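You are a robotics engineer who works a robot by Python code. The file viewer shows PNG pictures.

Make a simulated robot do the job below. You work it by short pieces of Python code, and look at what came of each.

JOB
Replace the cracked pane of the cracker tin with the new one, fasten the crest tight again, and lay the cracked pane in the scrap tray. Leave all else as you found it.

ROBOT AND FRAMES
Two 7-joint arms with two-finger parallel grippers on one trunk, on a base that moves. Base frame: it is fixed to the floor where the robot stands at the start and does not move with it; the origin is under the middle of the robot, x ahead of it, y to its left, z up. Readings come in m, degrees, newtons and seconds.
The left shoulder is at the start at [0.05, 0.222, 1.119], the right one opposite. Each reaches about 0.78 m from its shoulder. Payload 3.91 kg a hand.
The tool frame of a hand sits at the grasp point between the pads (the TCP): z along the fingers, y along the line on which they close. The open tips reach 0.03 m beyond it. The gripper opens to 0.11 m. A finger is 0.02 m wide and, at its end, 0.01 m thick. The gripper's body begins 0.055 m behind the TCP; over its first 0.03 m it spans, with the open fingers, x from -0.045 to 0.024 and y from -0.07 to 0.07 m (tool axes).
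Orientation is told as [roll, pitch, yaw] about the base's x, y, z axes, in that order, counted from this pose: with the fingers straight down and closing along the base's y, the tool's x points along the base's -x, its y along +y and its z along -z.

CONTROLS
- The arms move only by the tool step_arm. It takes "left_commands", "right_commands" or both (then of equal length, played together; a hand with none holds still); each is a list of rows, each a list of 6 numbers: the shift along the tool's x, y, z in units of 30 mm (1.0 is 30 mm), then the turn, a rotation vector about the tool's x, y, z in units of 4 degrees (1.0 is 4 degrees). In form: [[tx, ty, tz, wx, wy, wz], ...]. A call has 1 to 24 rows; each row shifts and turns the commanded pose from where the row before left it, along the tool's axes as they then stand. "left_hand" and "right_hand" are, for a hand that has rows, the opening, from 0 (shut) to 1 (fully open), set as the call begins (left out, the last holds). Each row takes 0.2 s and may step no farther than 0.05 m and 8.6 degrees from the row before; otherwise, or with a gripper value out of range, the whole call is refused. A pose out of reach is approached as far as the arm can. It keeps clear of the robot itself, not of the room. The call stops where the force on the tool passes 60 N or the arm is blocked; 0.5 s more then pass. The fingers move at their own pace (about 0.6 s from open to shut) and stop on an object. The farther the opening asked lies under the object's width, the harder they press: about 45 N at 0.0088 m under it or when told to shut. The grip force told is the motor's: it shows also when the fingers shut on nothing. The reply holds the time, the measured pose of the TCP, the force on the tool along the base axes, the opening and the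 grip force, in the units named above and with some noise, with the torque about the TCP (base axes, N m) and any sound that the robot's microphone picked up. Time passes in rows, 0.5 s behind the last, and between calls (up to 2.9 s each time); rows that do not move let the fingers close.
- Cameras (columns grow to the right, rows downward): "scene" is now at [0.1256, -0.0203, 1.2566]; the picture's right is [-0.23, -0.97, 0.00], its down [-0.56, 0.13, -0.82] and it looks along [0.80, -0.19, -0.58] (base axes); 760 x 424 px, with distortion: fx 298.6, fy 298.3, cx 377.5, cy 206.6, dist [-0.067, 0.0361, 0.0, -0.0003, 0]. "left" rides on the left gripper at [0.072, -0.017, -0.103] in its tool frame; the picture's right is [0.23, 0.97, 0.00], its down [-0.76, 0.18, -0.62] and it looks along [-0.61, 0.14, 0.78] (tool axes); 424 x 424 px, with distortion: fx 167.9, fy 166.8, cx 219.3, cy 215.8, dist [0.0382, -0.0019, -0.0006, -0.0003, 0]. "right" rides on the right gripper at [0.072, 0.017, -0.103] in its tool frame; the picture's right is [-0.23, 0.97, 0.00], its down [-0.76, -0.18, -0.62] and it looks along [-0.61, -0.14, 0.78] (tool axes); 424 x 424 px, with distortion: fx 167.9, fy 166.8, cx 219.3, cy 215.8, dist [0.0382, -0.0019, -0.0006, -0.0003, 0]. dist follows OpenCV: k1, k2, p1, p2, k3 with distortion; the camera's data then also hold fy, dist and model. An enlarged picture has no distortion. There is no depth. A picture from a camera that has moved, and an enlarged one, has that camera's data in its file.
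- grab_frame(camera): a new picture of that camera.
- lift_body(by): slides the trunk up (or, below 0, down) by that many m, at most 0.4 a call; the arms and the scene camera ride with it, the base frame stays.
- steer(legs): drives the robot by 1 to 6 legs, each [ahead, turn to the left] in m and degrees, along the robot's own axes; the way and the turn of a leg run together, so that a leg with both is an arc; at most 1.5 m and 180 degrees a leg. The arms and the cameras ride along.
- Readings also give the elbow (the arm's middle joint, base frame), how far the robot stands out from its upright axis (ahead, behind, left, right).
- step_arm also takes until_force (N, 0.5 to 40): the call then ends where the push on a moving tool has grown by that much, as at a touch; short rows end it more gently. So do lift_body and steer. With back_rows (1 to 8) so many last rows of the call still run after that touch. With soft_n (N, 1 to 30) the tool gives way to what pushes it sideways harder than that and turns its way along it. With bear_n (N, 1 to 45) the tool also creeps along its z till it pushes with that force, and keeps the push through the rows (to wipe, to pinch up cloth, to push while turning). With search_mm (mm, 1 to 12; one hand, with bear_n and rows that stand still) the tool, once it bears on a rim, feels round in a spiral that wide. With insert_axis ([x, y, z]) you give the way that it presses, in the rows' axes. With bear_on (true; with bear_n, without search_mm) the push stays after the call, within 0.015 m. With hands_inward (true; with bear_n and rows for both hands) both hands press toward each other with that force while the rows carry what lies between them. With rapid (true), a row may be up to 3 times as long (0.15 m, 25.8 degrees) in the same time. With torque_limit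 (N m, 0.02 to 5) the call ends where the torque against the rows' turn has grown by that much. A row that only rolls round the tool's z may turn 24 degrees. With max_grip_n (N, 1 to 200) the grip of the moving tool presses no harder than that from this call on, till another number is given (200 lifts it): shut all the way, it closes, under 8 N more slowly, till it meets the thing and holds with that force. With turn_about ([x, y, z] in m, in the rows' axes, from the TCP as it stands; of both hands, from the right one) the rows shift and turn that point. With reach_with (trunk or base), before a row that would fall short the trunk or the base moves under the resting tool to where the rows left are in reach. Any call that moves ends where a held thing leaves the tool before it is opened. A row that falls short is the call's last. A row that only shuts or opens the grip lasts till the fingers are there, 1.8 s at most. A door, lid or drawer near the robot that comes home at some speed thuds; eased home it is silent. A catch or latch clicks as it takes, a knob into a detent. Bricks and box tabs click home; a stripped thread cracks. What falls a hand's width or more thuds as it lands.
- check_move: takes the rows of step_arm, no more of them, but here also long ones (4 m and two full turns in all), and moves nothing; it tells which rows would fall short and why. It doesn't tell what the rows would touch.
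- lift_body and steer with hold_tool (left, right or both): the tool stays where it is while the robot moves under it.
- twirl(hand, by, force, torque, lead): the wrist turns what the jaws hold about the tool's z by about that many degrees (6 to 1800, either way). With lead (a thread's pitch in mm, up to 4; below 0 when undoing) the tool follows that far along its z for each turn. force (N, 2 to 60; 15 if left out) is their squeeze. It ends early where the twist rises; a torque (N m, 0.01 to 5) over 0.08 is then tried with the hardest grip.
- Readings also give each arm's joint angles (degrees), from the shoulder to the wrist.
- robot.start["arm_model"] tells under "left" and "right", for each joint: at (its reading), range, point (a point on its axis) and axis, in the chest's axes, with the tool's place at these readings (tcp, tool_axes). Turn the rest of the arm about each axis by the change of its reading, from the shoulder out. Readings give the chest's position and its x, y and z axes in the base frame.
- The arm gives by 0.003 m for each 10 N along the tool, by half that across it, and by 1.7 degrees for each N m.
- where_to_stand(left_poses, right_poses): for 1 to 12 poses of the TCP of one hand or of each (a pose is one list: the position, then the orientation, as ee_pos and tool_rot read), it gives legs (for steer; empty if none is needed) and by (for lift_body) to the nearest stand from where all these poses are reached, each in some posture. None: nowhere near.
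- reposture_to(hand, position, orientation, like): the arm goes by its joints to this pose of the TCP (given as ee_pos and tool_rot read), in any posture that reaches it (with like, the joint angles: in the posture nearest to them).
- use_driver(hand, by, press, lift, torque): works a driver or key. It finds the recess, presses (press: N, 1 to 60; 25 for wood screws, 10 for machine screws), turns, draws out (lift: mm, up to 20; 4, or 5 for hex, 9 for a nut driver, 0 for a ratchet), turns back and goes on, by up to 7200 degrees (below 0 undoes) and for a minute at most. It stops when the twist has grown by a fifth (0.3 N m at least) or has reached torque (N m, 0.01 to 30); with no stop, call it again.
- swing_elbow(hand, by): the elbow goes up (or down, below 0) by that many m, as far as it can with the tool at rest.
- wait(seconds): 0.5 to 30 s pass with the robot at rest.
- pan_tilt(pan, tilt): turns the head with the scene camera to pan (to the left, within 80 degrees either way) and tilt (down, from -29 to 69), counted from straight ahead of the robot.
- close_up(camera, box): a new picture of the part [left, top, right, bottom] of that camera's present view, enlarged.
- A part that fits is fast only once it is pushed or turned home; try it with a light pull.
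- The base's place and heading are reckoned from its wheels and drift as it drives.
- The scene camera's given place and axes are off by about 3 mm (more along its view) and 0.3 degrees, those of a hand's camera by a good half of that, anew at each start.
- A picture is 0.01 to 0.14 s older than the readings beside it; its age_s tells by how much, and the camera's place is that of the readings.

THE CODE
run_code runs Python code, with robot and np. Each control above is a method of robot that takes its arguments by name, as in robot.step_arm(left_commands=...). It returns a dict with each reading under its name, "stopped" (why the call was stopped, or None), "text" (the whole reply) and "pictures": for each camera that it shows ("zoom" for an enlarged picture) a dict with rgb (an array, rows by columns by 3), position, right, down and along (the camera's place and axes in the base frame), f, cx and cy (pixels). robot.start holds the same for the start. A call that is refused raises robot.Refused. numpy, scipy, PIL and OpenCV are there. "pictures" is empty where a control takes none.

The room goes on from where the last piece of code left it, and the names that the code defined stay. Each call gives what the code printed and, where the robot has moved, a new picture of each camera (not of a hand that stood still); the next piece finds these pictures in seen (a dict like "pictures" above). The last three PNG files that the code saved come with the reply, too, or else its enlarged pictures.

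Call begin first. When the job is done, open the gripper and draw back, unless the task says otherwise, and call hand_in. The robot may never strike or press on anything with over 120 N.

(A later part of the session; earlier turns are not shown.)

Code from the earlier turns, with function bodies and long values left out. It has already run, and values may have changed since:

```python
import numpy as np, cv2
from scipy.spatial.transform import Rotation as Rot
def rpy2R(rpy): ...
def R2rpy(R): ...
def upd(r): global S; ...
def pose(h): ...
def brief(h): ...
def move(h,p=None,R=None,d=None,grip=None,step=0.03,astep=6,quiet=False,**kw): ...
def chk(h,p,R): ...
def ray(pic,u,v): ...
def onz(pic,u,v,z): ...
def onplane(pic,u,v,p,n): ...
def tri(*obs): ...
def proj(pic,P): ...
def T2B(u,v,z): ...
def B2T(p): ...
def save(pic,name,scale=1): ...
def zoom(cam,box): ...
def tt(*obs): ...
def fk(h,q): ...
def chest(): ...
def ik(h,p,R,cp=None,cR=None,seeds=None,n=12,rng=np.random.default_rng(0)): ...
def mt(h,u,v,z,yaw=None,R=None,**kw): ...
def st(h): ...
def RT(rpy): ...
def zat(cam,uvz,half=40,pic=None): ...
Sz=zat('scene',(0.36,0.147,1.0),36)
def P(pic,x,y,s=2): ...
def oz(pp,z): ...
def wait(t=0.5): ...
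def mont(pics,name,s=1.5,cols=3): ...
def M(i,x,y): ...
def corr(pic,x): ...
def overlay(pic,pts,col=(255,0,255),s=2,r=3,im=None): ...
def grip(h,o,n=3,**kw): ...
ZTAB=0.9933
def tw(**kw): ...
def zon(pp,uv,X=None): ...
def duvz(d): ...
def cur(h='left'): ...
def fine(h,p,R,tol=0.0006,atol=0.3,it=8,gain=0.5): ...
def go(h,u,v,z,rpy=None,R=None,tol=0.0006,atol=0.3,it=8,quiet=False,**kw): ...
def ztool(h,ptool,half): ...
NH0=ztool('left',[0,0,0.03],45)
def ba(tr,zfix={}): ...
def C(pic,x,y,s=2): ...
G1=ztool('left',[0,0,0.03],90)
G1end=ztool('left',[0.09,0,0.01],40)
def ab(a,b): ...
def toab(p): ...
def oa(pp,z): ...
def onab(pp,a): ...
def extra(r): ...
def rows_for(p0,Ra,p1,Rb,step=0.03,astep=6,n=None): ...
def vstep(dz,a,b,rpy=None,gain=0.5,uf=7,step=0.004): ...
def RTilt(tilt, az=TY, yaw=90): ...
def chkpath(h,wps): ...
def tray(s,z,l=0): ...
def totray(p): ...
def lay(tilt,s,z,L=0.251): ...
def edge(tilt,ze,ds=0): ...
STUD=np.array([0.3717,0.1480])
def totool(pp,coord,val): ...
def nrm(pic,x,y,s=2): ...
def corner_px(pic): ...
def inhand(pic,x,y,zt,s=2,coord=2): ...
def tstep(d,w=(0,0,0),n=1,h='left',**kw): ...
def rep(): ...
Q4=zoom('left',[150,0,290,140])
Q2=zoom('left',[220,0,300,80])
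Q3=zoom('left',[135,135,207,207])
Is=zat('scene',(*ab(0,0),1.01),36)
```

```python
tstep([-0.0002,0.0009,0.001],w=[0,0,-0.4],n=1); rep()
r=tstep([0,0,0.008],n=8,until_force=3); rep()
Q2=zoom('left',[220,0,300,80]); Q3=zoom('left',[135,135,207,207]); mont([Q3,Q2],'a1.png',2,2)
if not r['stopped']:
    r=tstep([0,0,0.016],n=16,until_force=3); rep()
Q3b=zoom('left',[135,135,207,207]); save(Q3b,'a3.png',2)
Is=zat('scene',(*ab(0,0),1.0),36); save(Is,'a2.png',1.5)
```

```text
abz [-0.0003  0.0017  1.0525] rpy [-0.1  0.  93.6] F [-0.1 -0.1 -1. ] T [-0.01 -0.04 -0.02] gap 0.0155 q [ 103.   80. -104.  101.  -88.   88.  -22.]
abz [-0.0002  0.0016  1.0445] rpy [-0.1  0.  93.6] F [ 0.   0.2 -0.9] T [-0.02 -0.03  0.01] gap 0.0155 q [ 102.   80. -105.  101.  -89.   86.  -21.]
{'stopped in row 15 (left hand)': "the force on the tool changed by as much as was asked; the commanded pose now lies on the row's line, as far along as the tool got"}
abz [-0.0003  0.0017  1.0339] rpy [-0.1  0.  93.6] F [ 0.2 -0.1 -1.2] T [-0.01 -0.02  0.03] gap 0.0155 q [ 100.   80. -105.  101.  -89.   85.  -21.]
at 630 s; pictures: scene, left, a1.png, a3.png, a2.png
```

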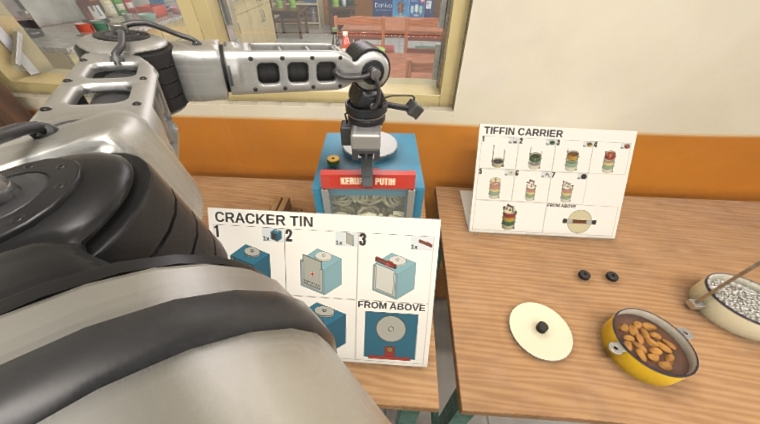

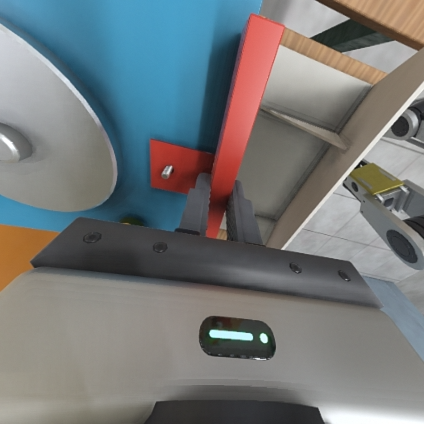

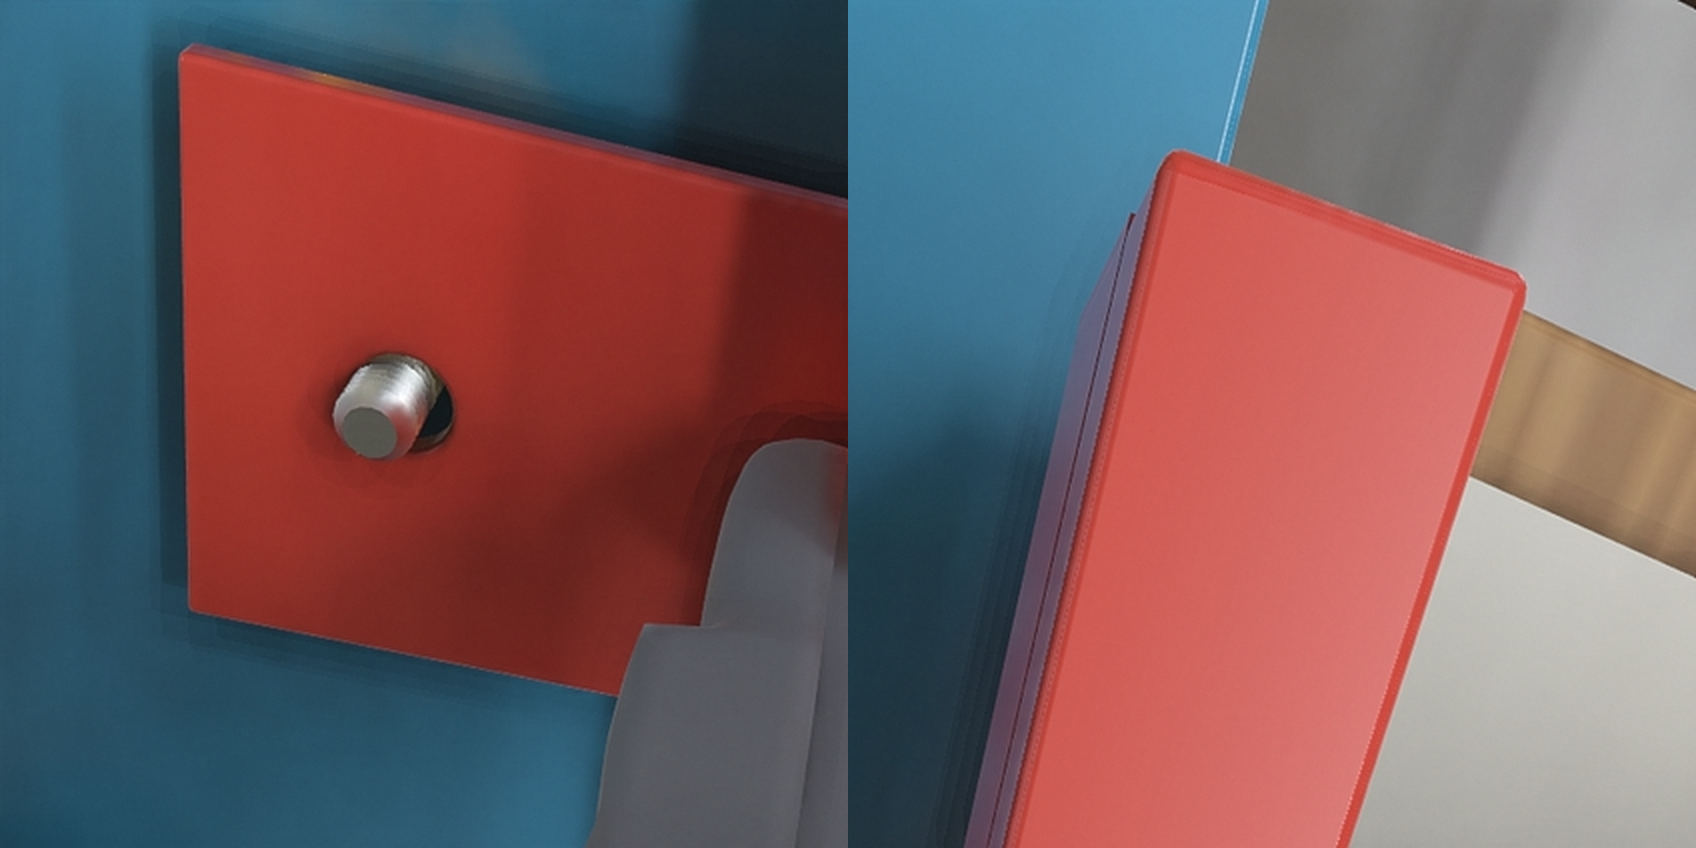

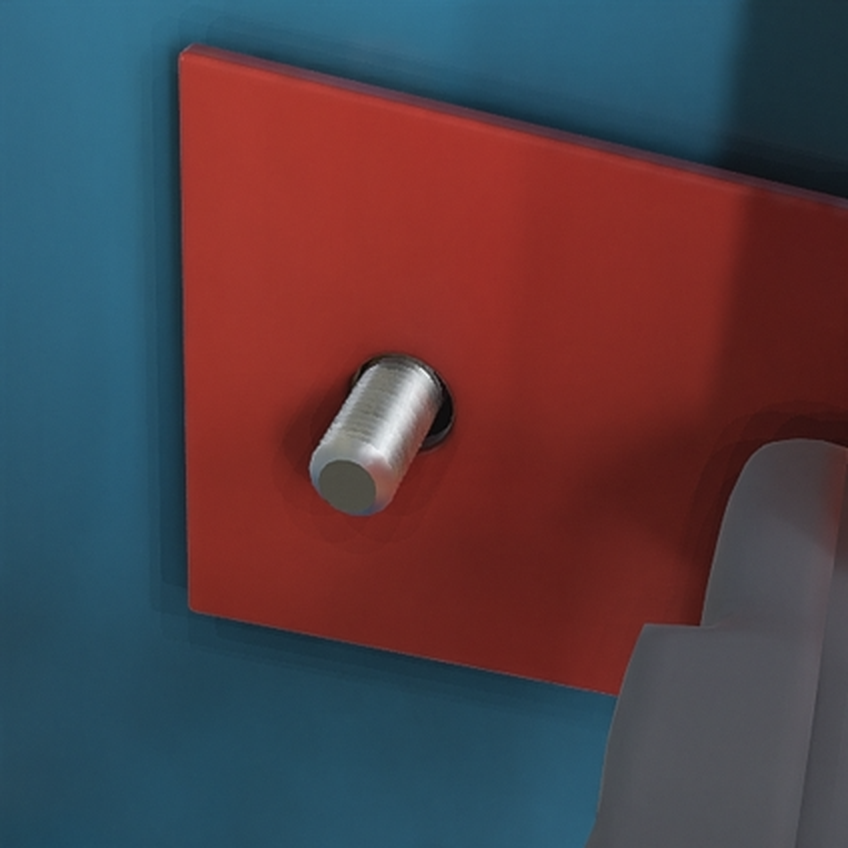

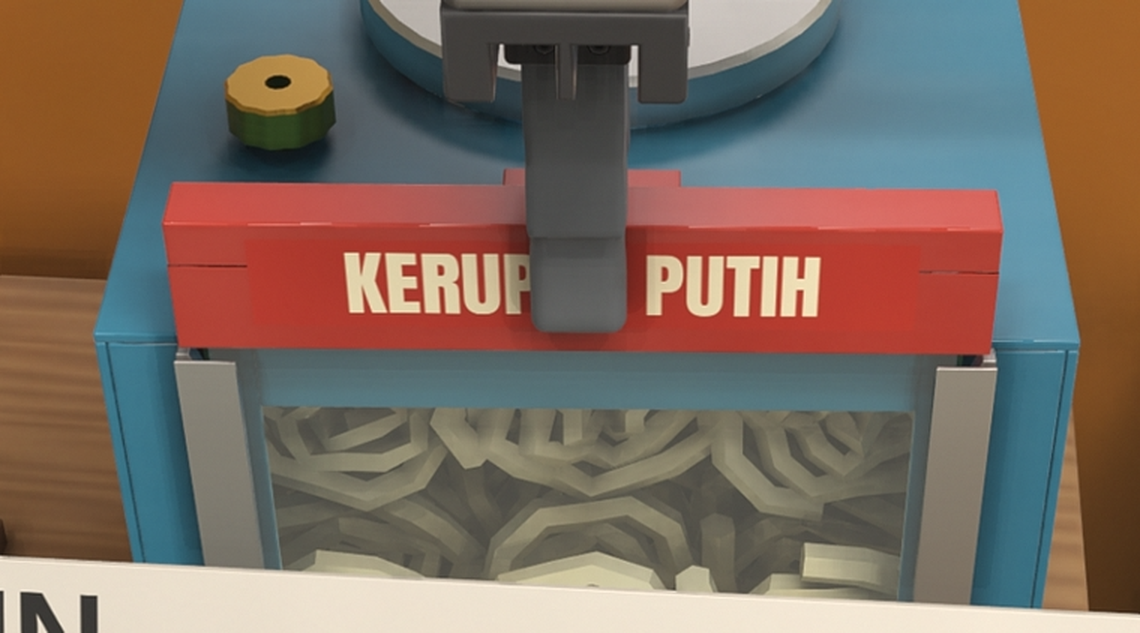

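```python
tstep([0.0008,0,0.001]); F=rep()
for i in range(3):
    if F[2]>0: break
    tstep([0,0,0.001]); F=rep()
grip('left',0.03/0.11,n=4); rep()
Q3b=zoom('left',[135,135,207,207]); save(Q3b,'a1.png',2)
tstep([0,0,-0.05],n=8); wait(0.5)
Is=zat('scene',(*ab(0,0),1.0),36); save(Is,'a2.png',1.5)
```

```text
abz [-0.      0.0018  1.0337] rpy [-0.1  0.  93.6] F [-0.1 -0.5 -1.3] T [0.02 0.01 0.02] gap 0.0155 q [ 100.   80. -105.  101.  -89.   85.  -21.]
abz [0.0008 0.0011 1.0336] rpy [-0.1  0.  93.6] F [ 0.1  0.3 -1. ] T [-0.01 -0.   -0.01] gap 0.0155 q [ 100.   80. -105.  101.  -89.   84.  -21.]
abz [0.0008 0.001  1.0331] rpy [-0.2  0.  93.6] F [-0.1  0.5  2.5] T [-0.03 -0.    0.01] gap 0.0155 q [ 100.   80. -105.  101.  -89.   84.  -21.]
abz [-0.0006  0.001   1.0306] rpy [-0.2  0.  93.6] F [ 0.1 -0.2 -0. ] T [ 0.   -0.01  0.02] gap 0.0306 q [ 100.   80. -105.  101.  -90.   84.  -21.]
at 638 s; pictures: scene, left, a1.png, a2.png
```

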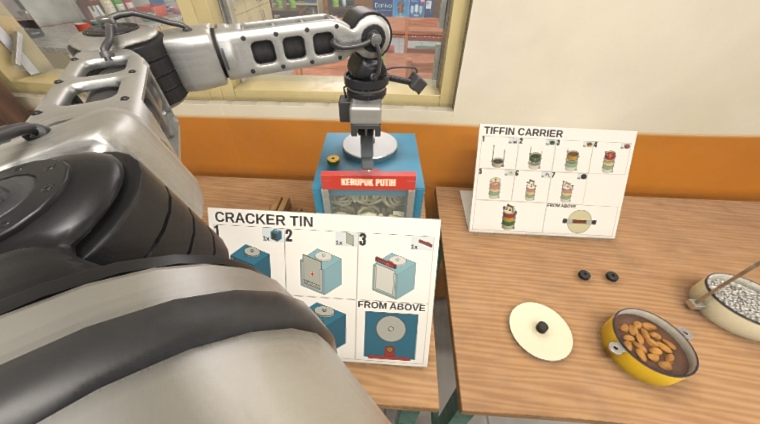

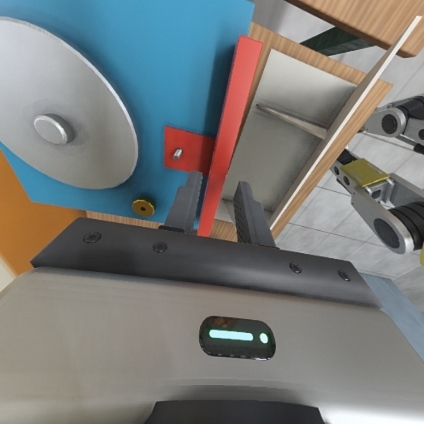

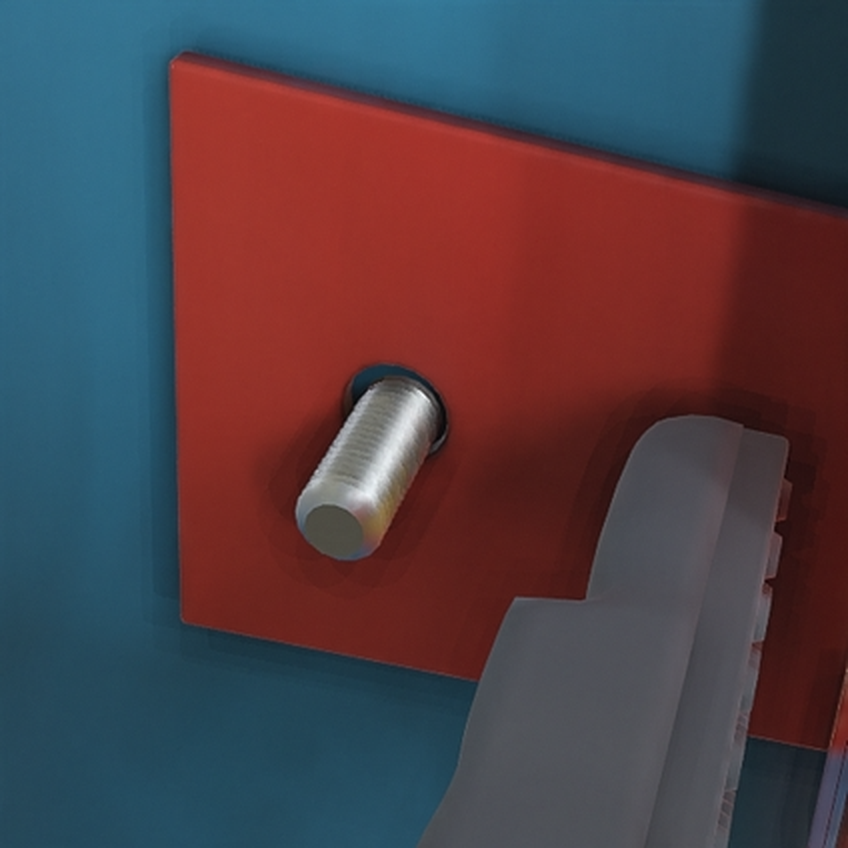

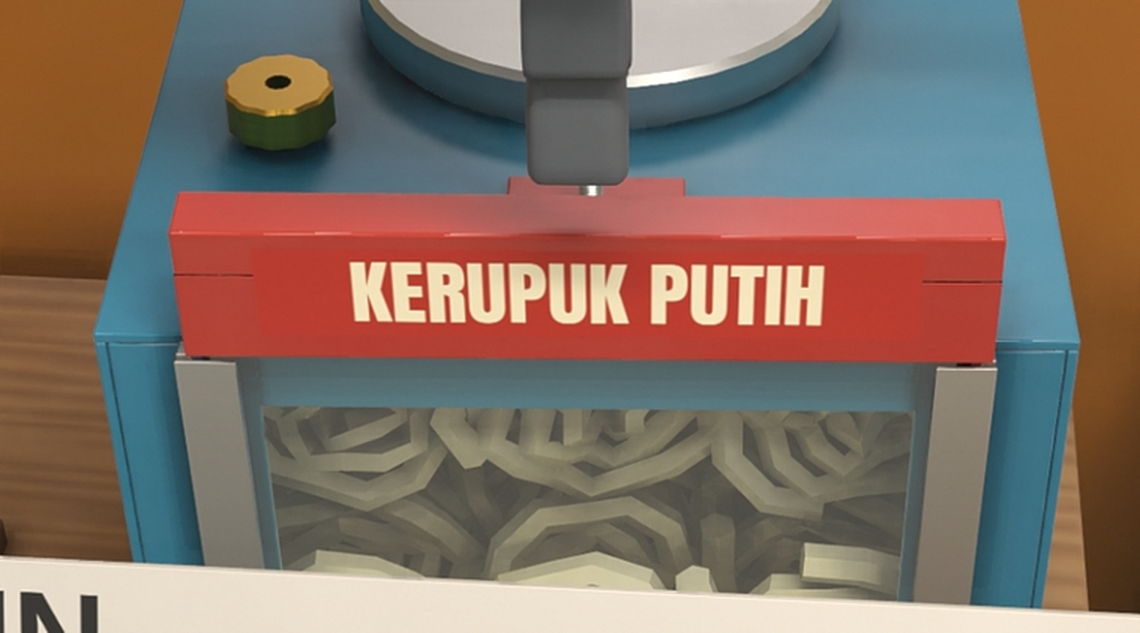

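```python
NUT=np.array([0.4055,0.231])
move('left',T2B(*NUT,1.08),RT([0,0,93.4]),step=0.02,quiet=True,grip=0.042/0.11); wait(0.5)
move('left',T2B(*NUT,1.05),RT([0,0,93.4]),step=0.01,quiet=True); wait(1); st('left')
bN=[180,145,260,225]
NV=[zoom('left',bN)]
for i in range(2):
    tstep([0,0,0],w=[0,0,-90],n=12); wait(1); st('left'); NV.append(zoom('left',bN))
tstep([0,0,0],w=[0,0,90],n=12); wait(1); st('left'); NV.append(zoom('left',bN))
mont(NV,'a1.png',1.5,2)
```

```text
left uvz [0.4057 0.2318 1.0499] rpyT [ 0.4  0.  93.6] F [-0.3  0.9  1. ] T [ 0.02 -0.01  0.01] gap 0.0415 grip 0.0 q [97.8, 82.5, -99.6, 80.2, -88.4, 88.5, -44.6] elb [0.18 0.41 1.25] stop None
left uvz [0.4059 0.2313 1.0502] rpyT [   0.    -0.4 -176.8] F [0.1 0.1 0.3] T [ 0.    0.02 -0.01] gap 0.0415 grip 0.2 q [100.0, 82.4, -102.2, 80.2, -88.0, 88.2, 45.0] elb [0.18 0.41 1.25] stop None
left uvz [0.4059 0.2313 1.0499] rpyT [ -0.1   0.1 -86.6] F [-0.7 -0.4  0.5] T [-0.02 -0.01  0.  ] gap 0.0415 grip 0.0 q [102.3, 82.4, -104.8, 80.5, -88.0, 87.9, 135.4] elb [0.18 0.41 1.25] stop None
left uvz [0.4049 0.2314 1.0487] rpyT [  -0.4   -0.5 -176.6] F [ 0.6 -0.4  1. ] T [0.01 0.01 0.  ] gap 0.0415 grip 0.0 q [97.5, 82.2, -99.4, 80.2, -88.7, 88.7, 45.5] elb [0.18 0.41 1.25] stop None
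at 654 s; pictures: scene, left, a1.png
```

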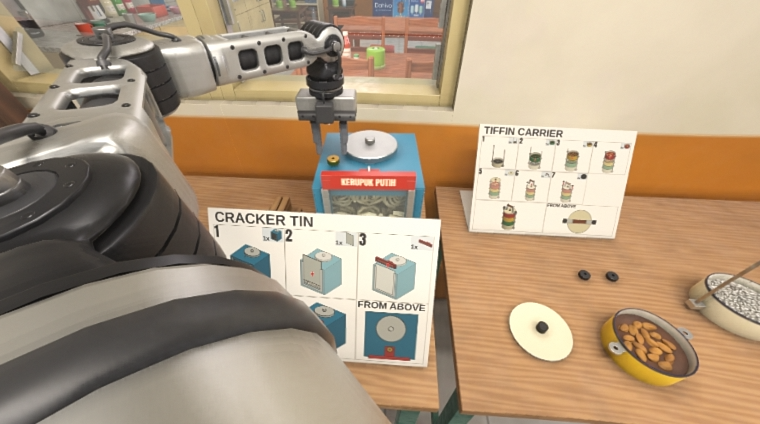

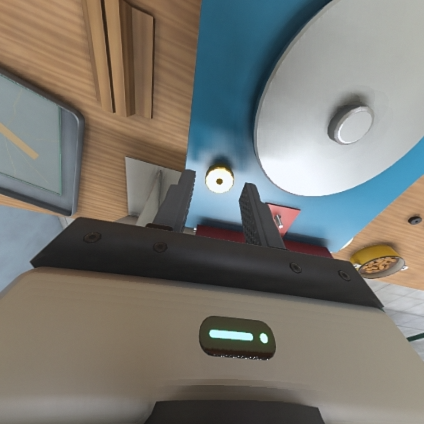

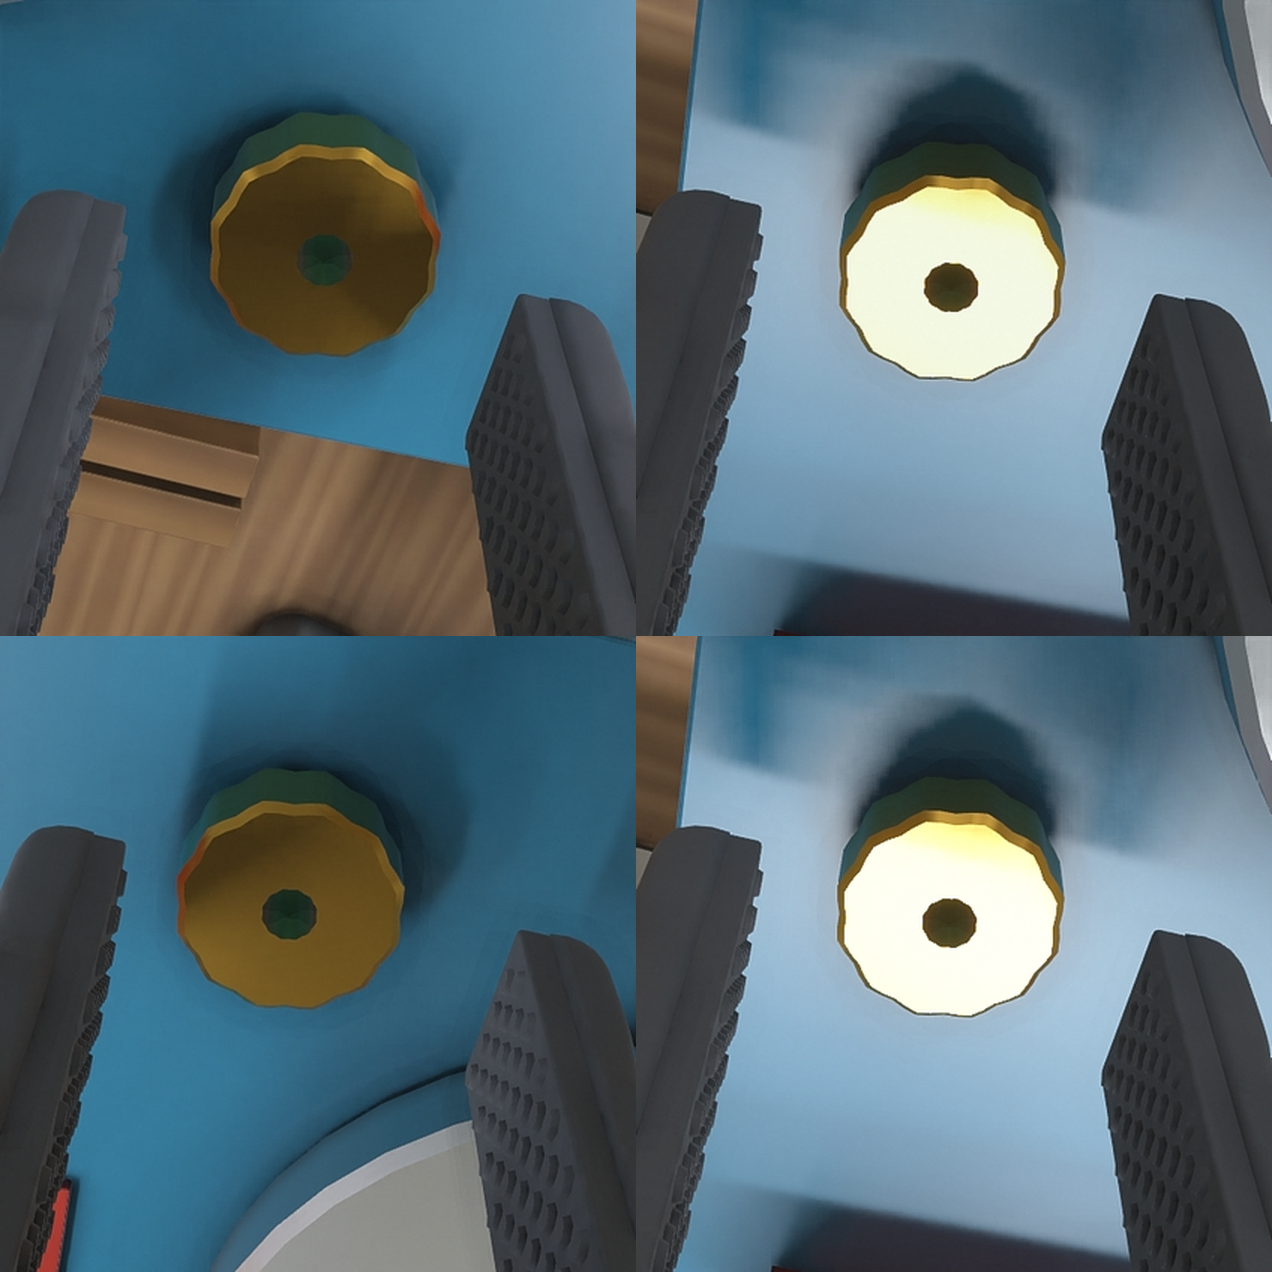

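```python
zt=1.050-1.0053
q=[inhand(NV[0],325,259,zt,1.5),inhand(NV[1],951-636,287,zt,1.5),inhand(NV[2],290,914-636,zt,1.5),inhand(NV[3],949.5-636,922.5-636,zt,1.5)]
print(np.array(q)); AX=(q[0]+q[2])/2; print('axis',AX,'first grip',inhand(NH0,446,497,0.0185))
off=q[3]-AX; print(off)
p,R=pose('left'); Rt=RT([0,0,183.4]); w=np.degrees(Rot.from_matrix(R.T@Rt).as_rotvec())*0.8; print(w)
tstep([off[0],off[1],0.005],w=w,n=2); wait(0.5)
r=tstep([0,0,0.0205],n=8,until_force=4); rep()
NV2=zoom('left',[180,155,260,235]); save(NV2,'a1.png',2)
```

```text
[[ 0.0017  0.0021  0.0447]
 [-0.0022  0.0018  0.0447]
 [-0.0017 -0.0015  0.0447]
 [-0.0022  0.0016  0.0447]]
axis [0.     0.0003 0.0447] first grip [-0.0011  0.0004  0.0185]
[-0.0022  0.0013  0.    ]
[-0.3198  0.4001  0.0386]
abz [0.0818 0.081  1.0233] rpy [   0.1    0.2 -176.6] F [0.1 0.2 0. ] T [-0.03  0.01 -0.01] gap 0.0415 q [  94.   83. -100.   81.  -89.   84.   46.]
at 658 s; pictures: scene, left, a1.png
```

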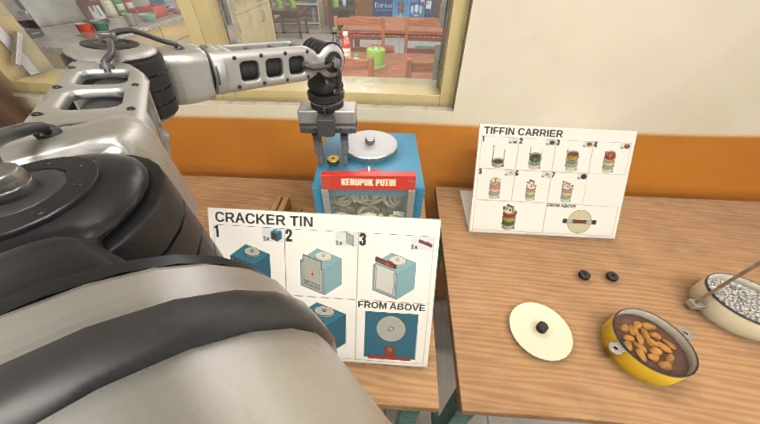

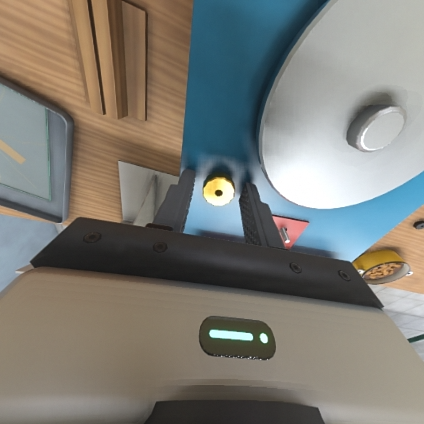

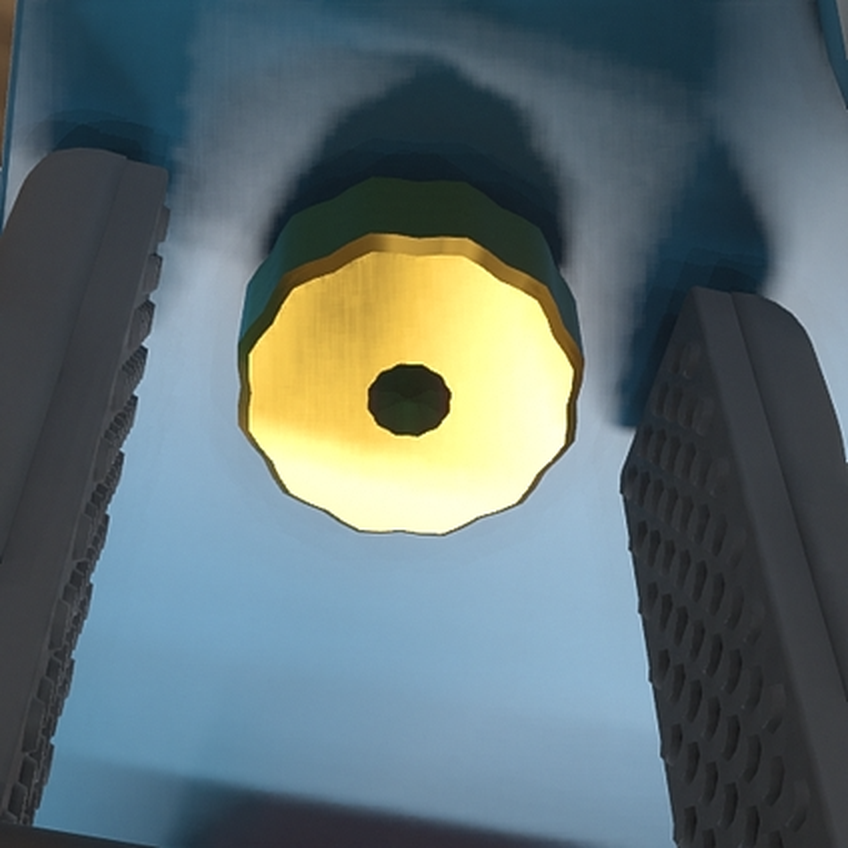

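```python
print(inhand(NV2,409,400,0.0187))
grip('left',0.0,n=6,max_grip_n=25); rep()
NV3=zoom('left',[180,155,260,235])
tstep([0,0,-0.05],n=8); wait(0.5)
move('left',T2B(*STUD,1.075),RT([0,0,183.4]),step=0.012,quiet=True); rep()
NV4=zoom('left',[180,140,260,220]); mont([NV3,NV4],'a1.png',2,2)
```

```text
[-0.0001  0.0004  0.0187]
abz [0.0827 0.0819 1.0233] rpy [   0.1    0.2 -176.6] F [ 0.1  0.3 -0.1] T [-0.05  0.02 -0.01] gap 0.0264 q [  94.   83. -100.   81.  -88.   84.   46.]
abz [ 0.0454 -0.0009  1.0752] rpy [   0.1   -0.3 -176.6] F [ 0.1  0.2 -0.6] T [ 0.01 -0.04 -0.02] gap 0.0264 q [ 102.   75. -101.   88.  -86.   91.   60.]
at 666 s; pictures: scene, left, a1.png
```

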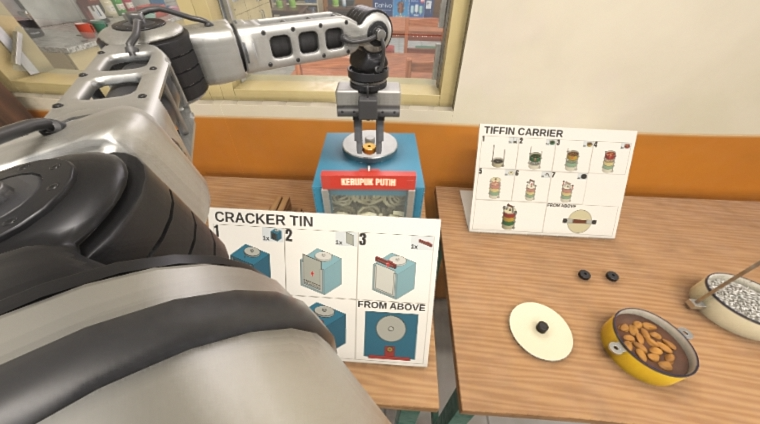

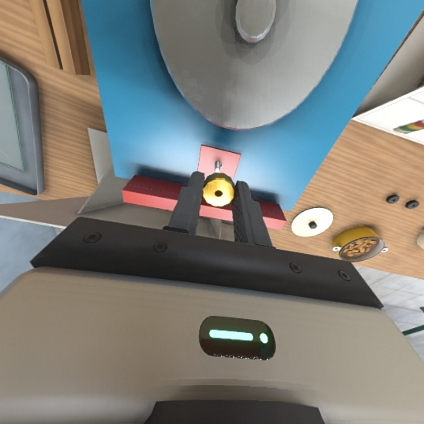

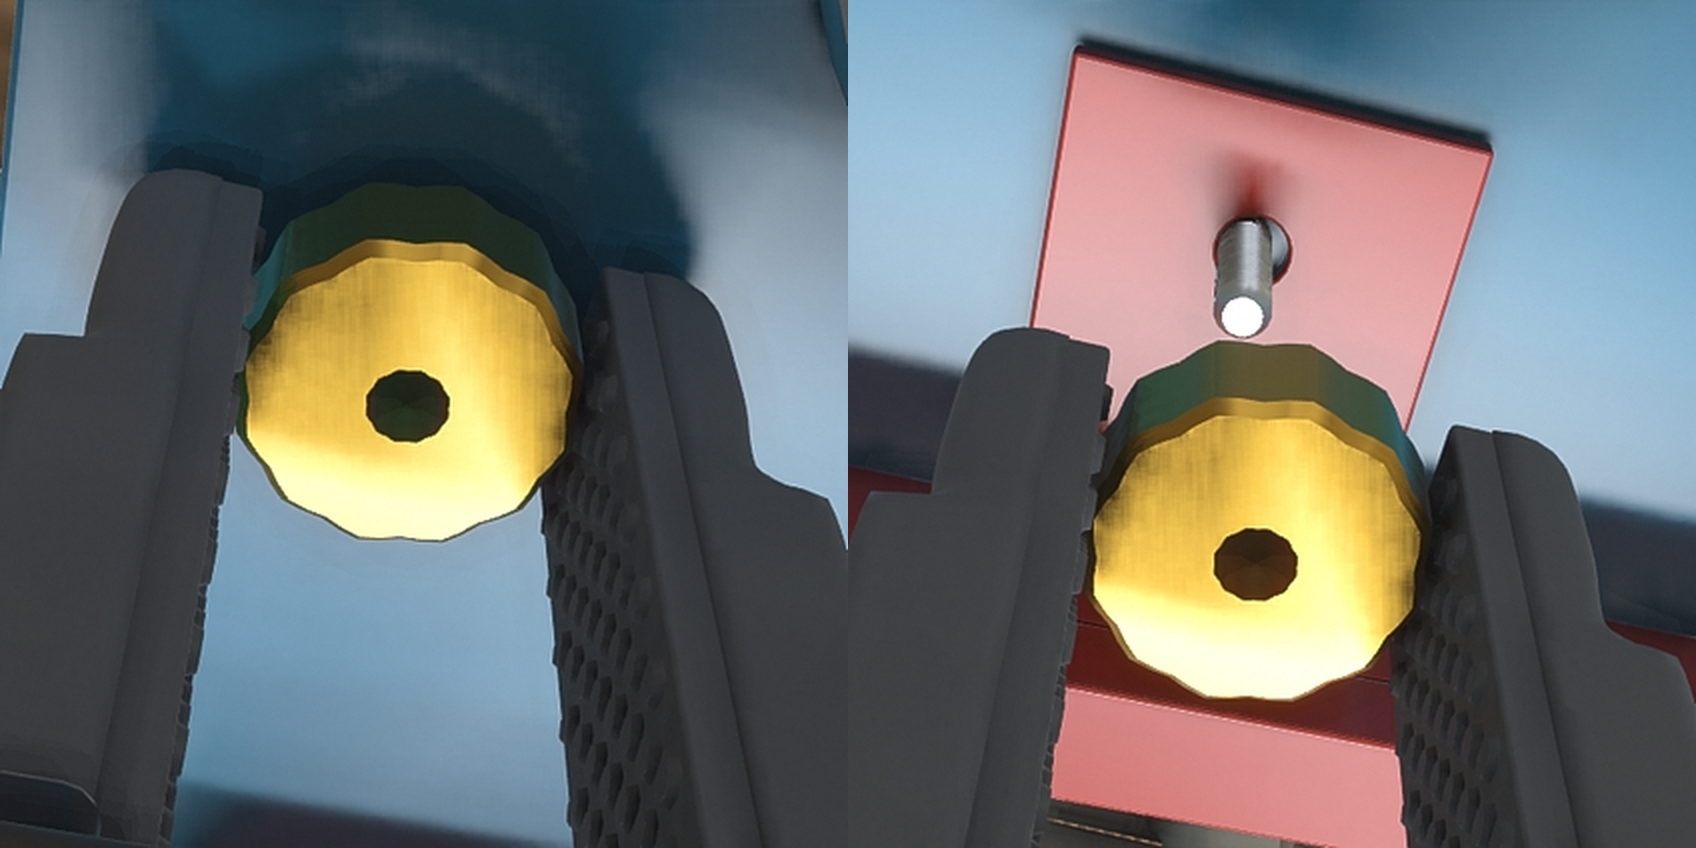

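```python
nut=inhand(NV4,1256-848,564,0.0187); stud=inhand(NV4,1242-848,316,1.075-1.0106); print(nut,stud)
tabs=[inhand(NV4,x-848,y,1.075-ZTAB) for x,y in [(1076,51),(1493,153)]]; print(tabs,np.linalg.norm(tabs[0]-tabs[1]))
dtab=stud-(tabs[0]+tabs[1])/2; print(dtab)
d=stud-nut
tstep([d[0],d[1],0.006],n=2); wait(0.5)
tstep([0,0,0.0215],n=8,until_force=3); rep()
NV5=zoom('left',[180,145,260,225]); save(NV5,'a1.png',2)
Is=zat('scene',(*STUD,1.02),36); save(Is,'a2.png',1.5)
```

```text
[-0.0006  0.0004  0.0187] [ 0.0003 -0.0014  0.0644]
[array([ 0.0164, -0.0224,  0.0817]), array([0.0163, 0.0215, 0.0817])] 0.043867700729891886
[-0.0161 -0.001  -0.0173]
abz [0.0466 0.0018 1.0471] rpy [   0.1   -0.3 -176.6] F [ 0.  -0.1 -0.2] T [ 0.06 -0.01  0.01] gap 0.0264 q [  99.   75. -102.   88.  -87.   87.   60.]
at 670 s; pictures: scene, left, a1.png, a2.png
```

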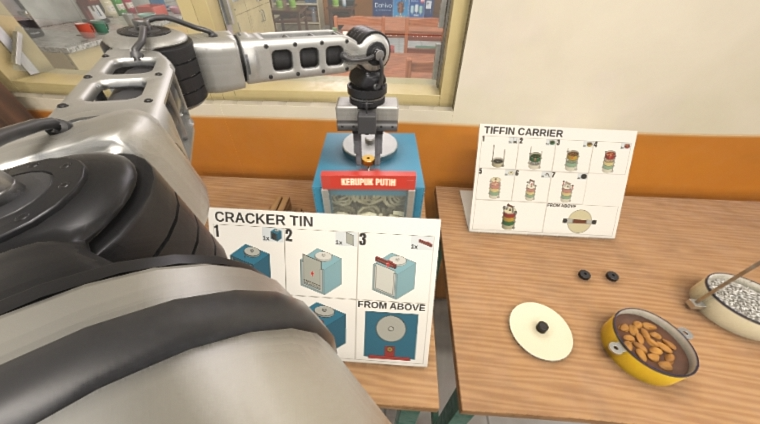

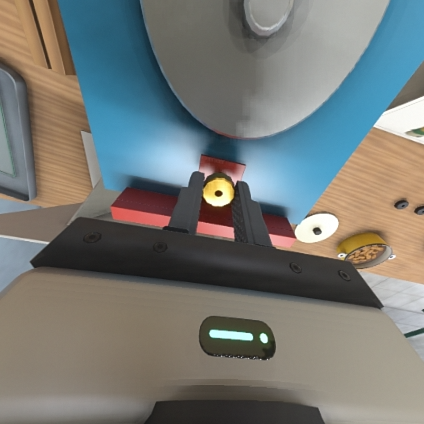

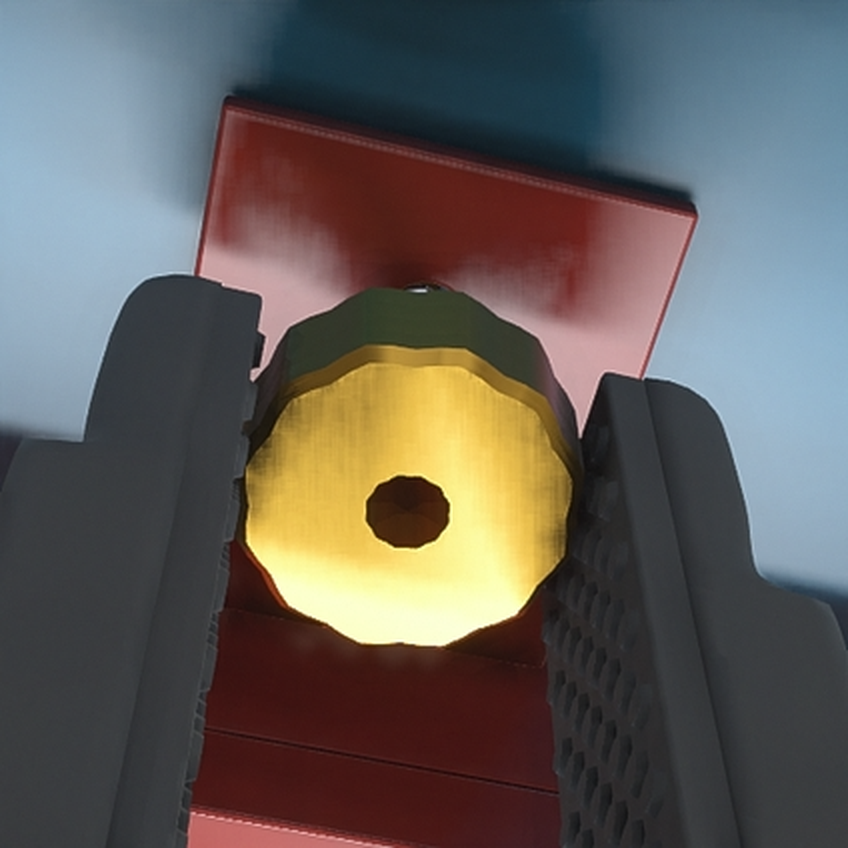

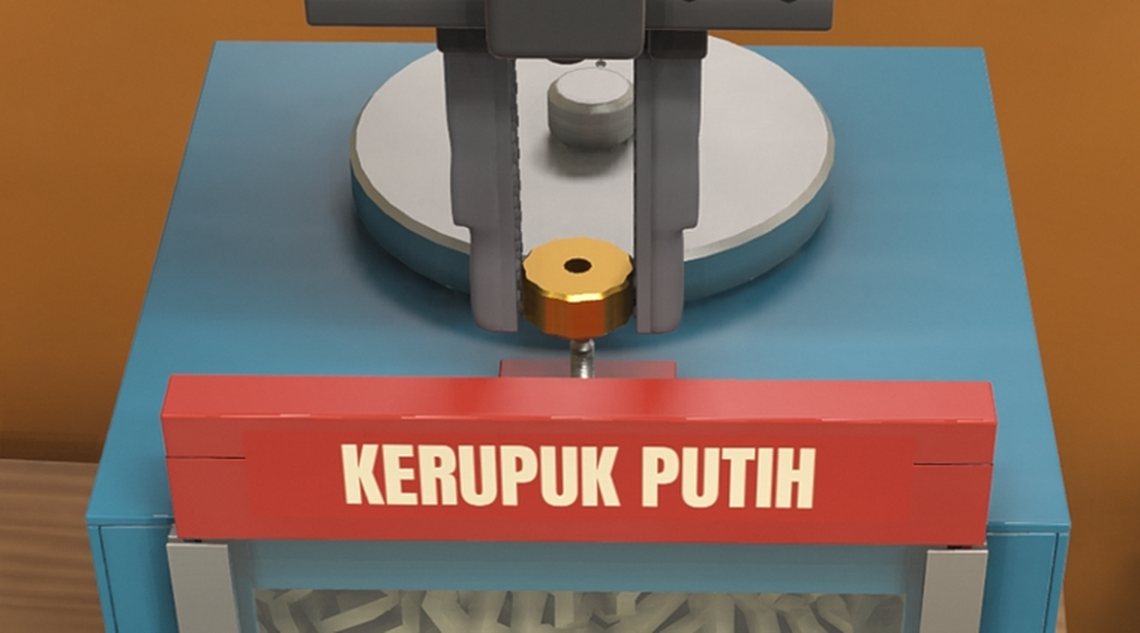

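```python
tabs=[inhand(NV5,x,y,1.0473-ZTAB) for x,y in [(226,103),(697,214)]]; print(tabs,np.linalg.norm(tabs[0]-tabs[1]))
d=(tabs[0]+tabs[1])/2+dtab-nut; print(d)
if np.linalg.norm(d[:2])>0.0004: tstep([d[0],d[1],0.001])
r=tstep([0,0,0.022],n=20,until_force=3); rep()
NV6=zoom('left',[180,145,260,225]); save(NV6,'a1.png',2)
Is=zat('scene',(*STUD,1.02),36); save(Is,'a2.png',1.5)
```

```text
[array([ 0.0158, -0.0201,  0.054 ]), array([0.0157, 0.0238, 0.054 ])] 0.0439261258007882
[0.0003 0.0004 0.018 ]
{'stopped in row 7 (left hand)': "the force on the tool changed by as much as was asked; the commanded pose now lies on the row's line, as far along as the tool got"}
abz [0.0473 0.0009 1.044 ] rpy [   0.1   -0.3 -176.6] F [-0.3 -0.2 -0.7] T [-0.01 -0.04 -0.01] gap 0.0264 q [  98.   75. -102.   88.  -87.   86.   60.]
at 674 s; pictures: scene, left, a1.png, a2.png
```

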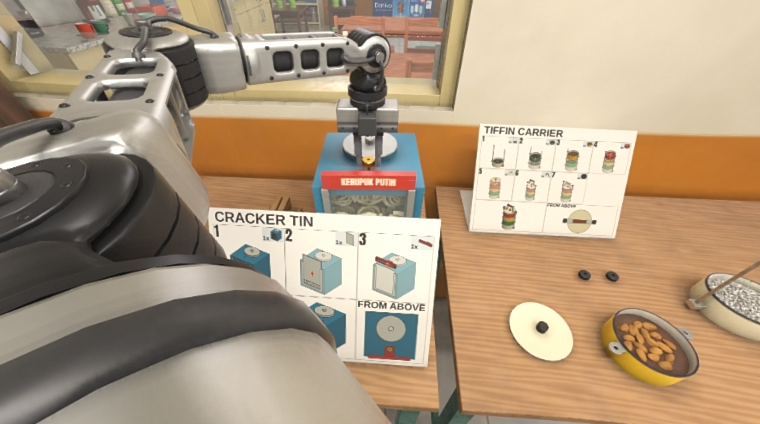

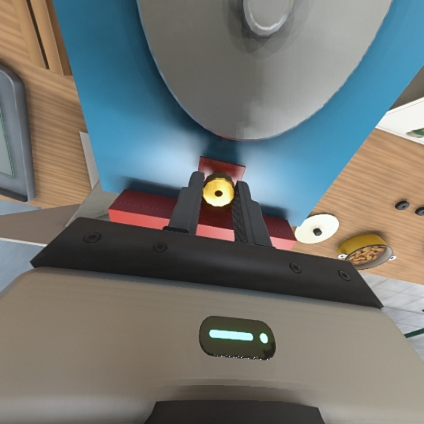

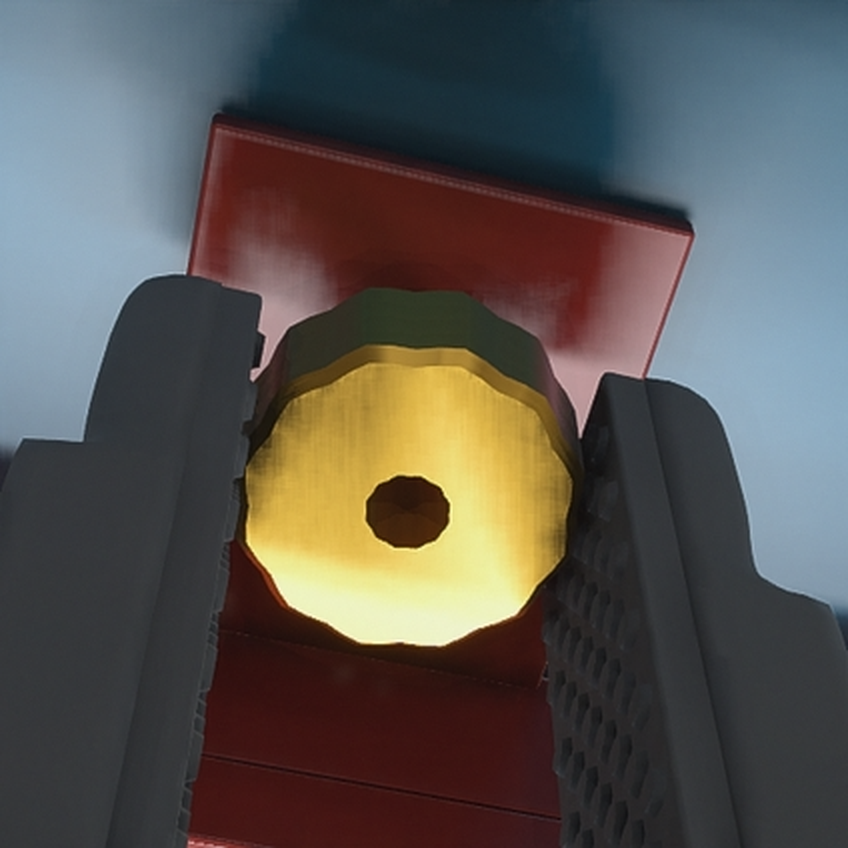

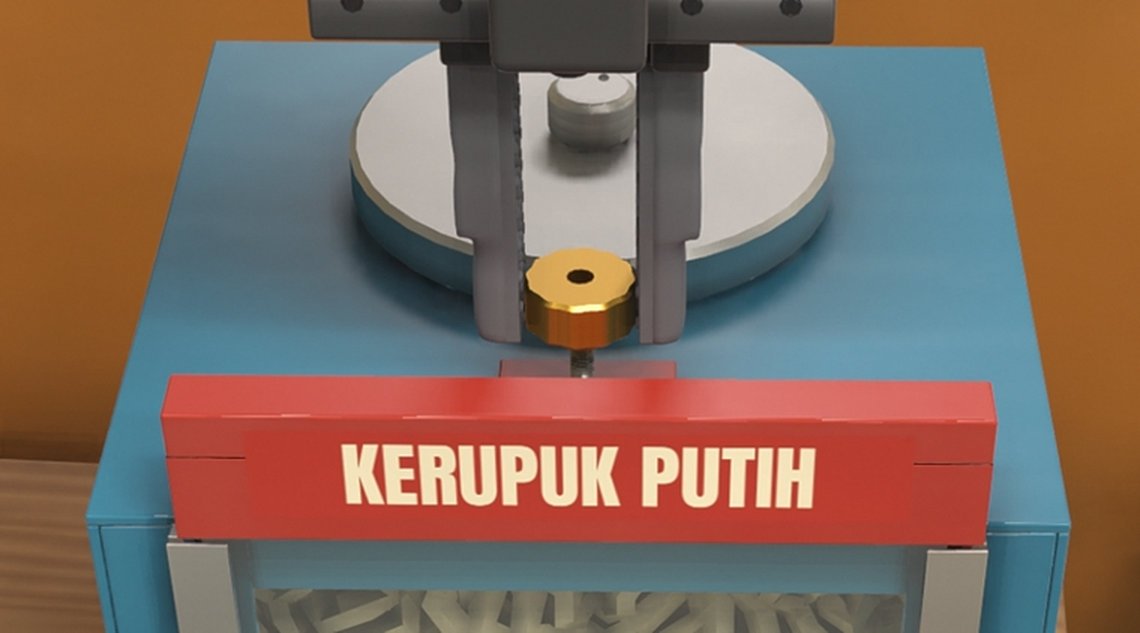

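```python
def txt(r): print([l for l in r['text'].split('\n') if not l.startswith(('left_','right_','trunk','robot x','stands','chest','head'))])
r=upd(robot.step_arm(left_commands=[[0]*6]*6,bear_n=6,search_mm=2.5)); txt(r); st('left'); rep()
NV6=zoom('left',[180,145,260,225]); save(NV6,'a1.png',2)
Is=zat('scene',(*STUD,1.02),36); save(Is,'a2.png',1.5)
```

```text
['clock: 692.6', "left joints allow a turn about the tool's z of: [230.0, -110.0]", 'the left tool went since the first touch: [-0.002, 0.0027, -0.0004]', 'stops so far: 1']
left uvz [0.3689 0.1493 1.0285] rpyT [   0.1    0.1 -178.5] F [-0.9  1.   7.7] T [ 0.07  0.01 -0.03] gap 0.0264 grip 26.2 q [94.3, 75.9, -99.6, 88.9, -88.8, 84.5, 58.5] elb [0.2  0.38 1.25] stop None
abz [0.0436 0.0019 1.0285] rpy [   0.1    0.1 -178.5] F [-1.   1.8  7.3] T [ 0.07 -0.02 -0.02] gap 0.0264 q [  94.   76. -100.   89.  -89.   84.   58.]
at 693 s; pictures: scene, left, a1.png, a2.png
```

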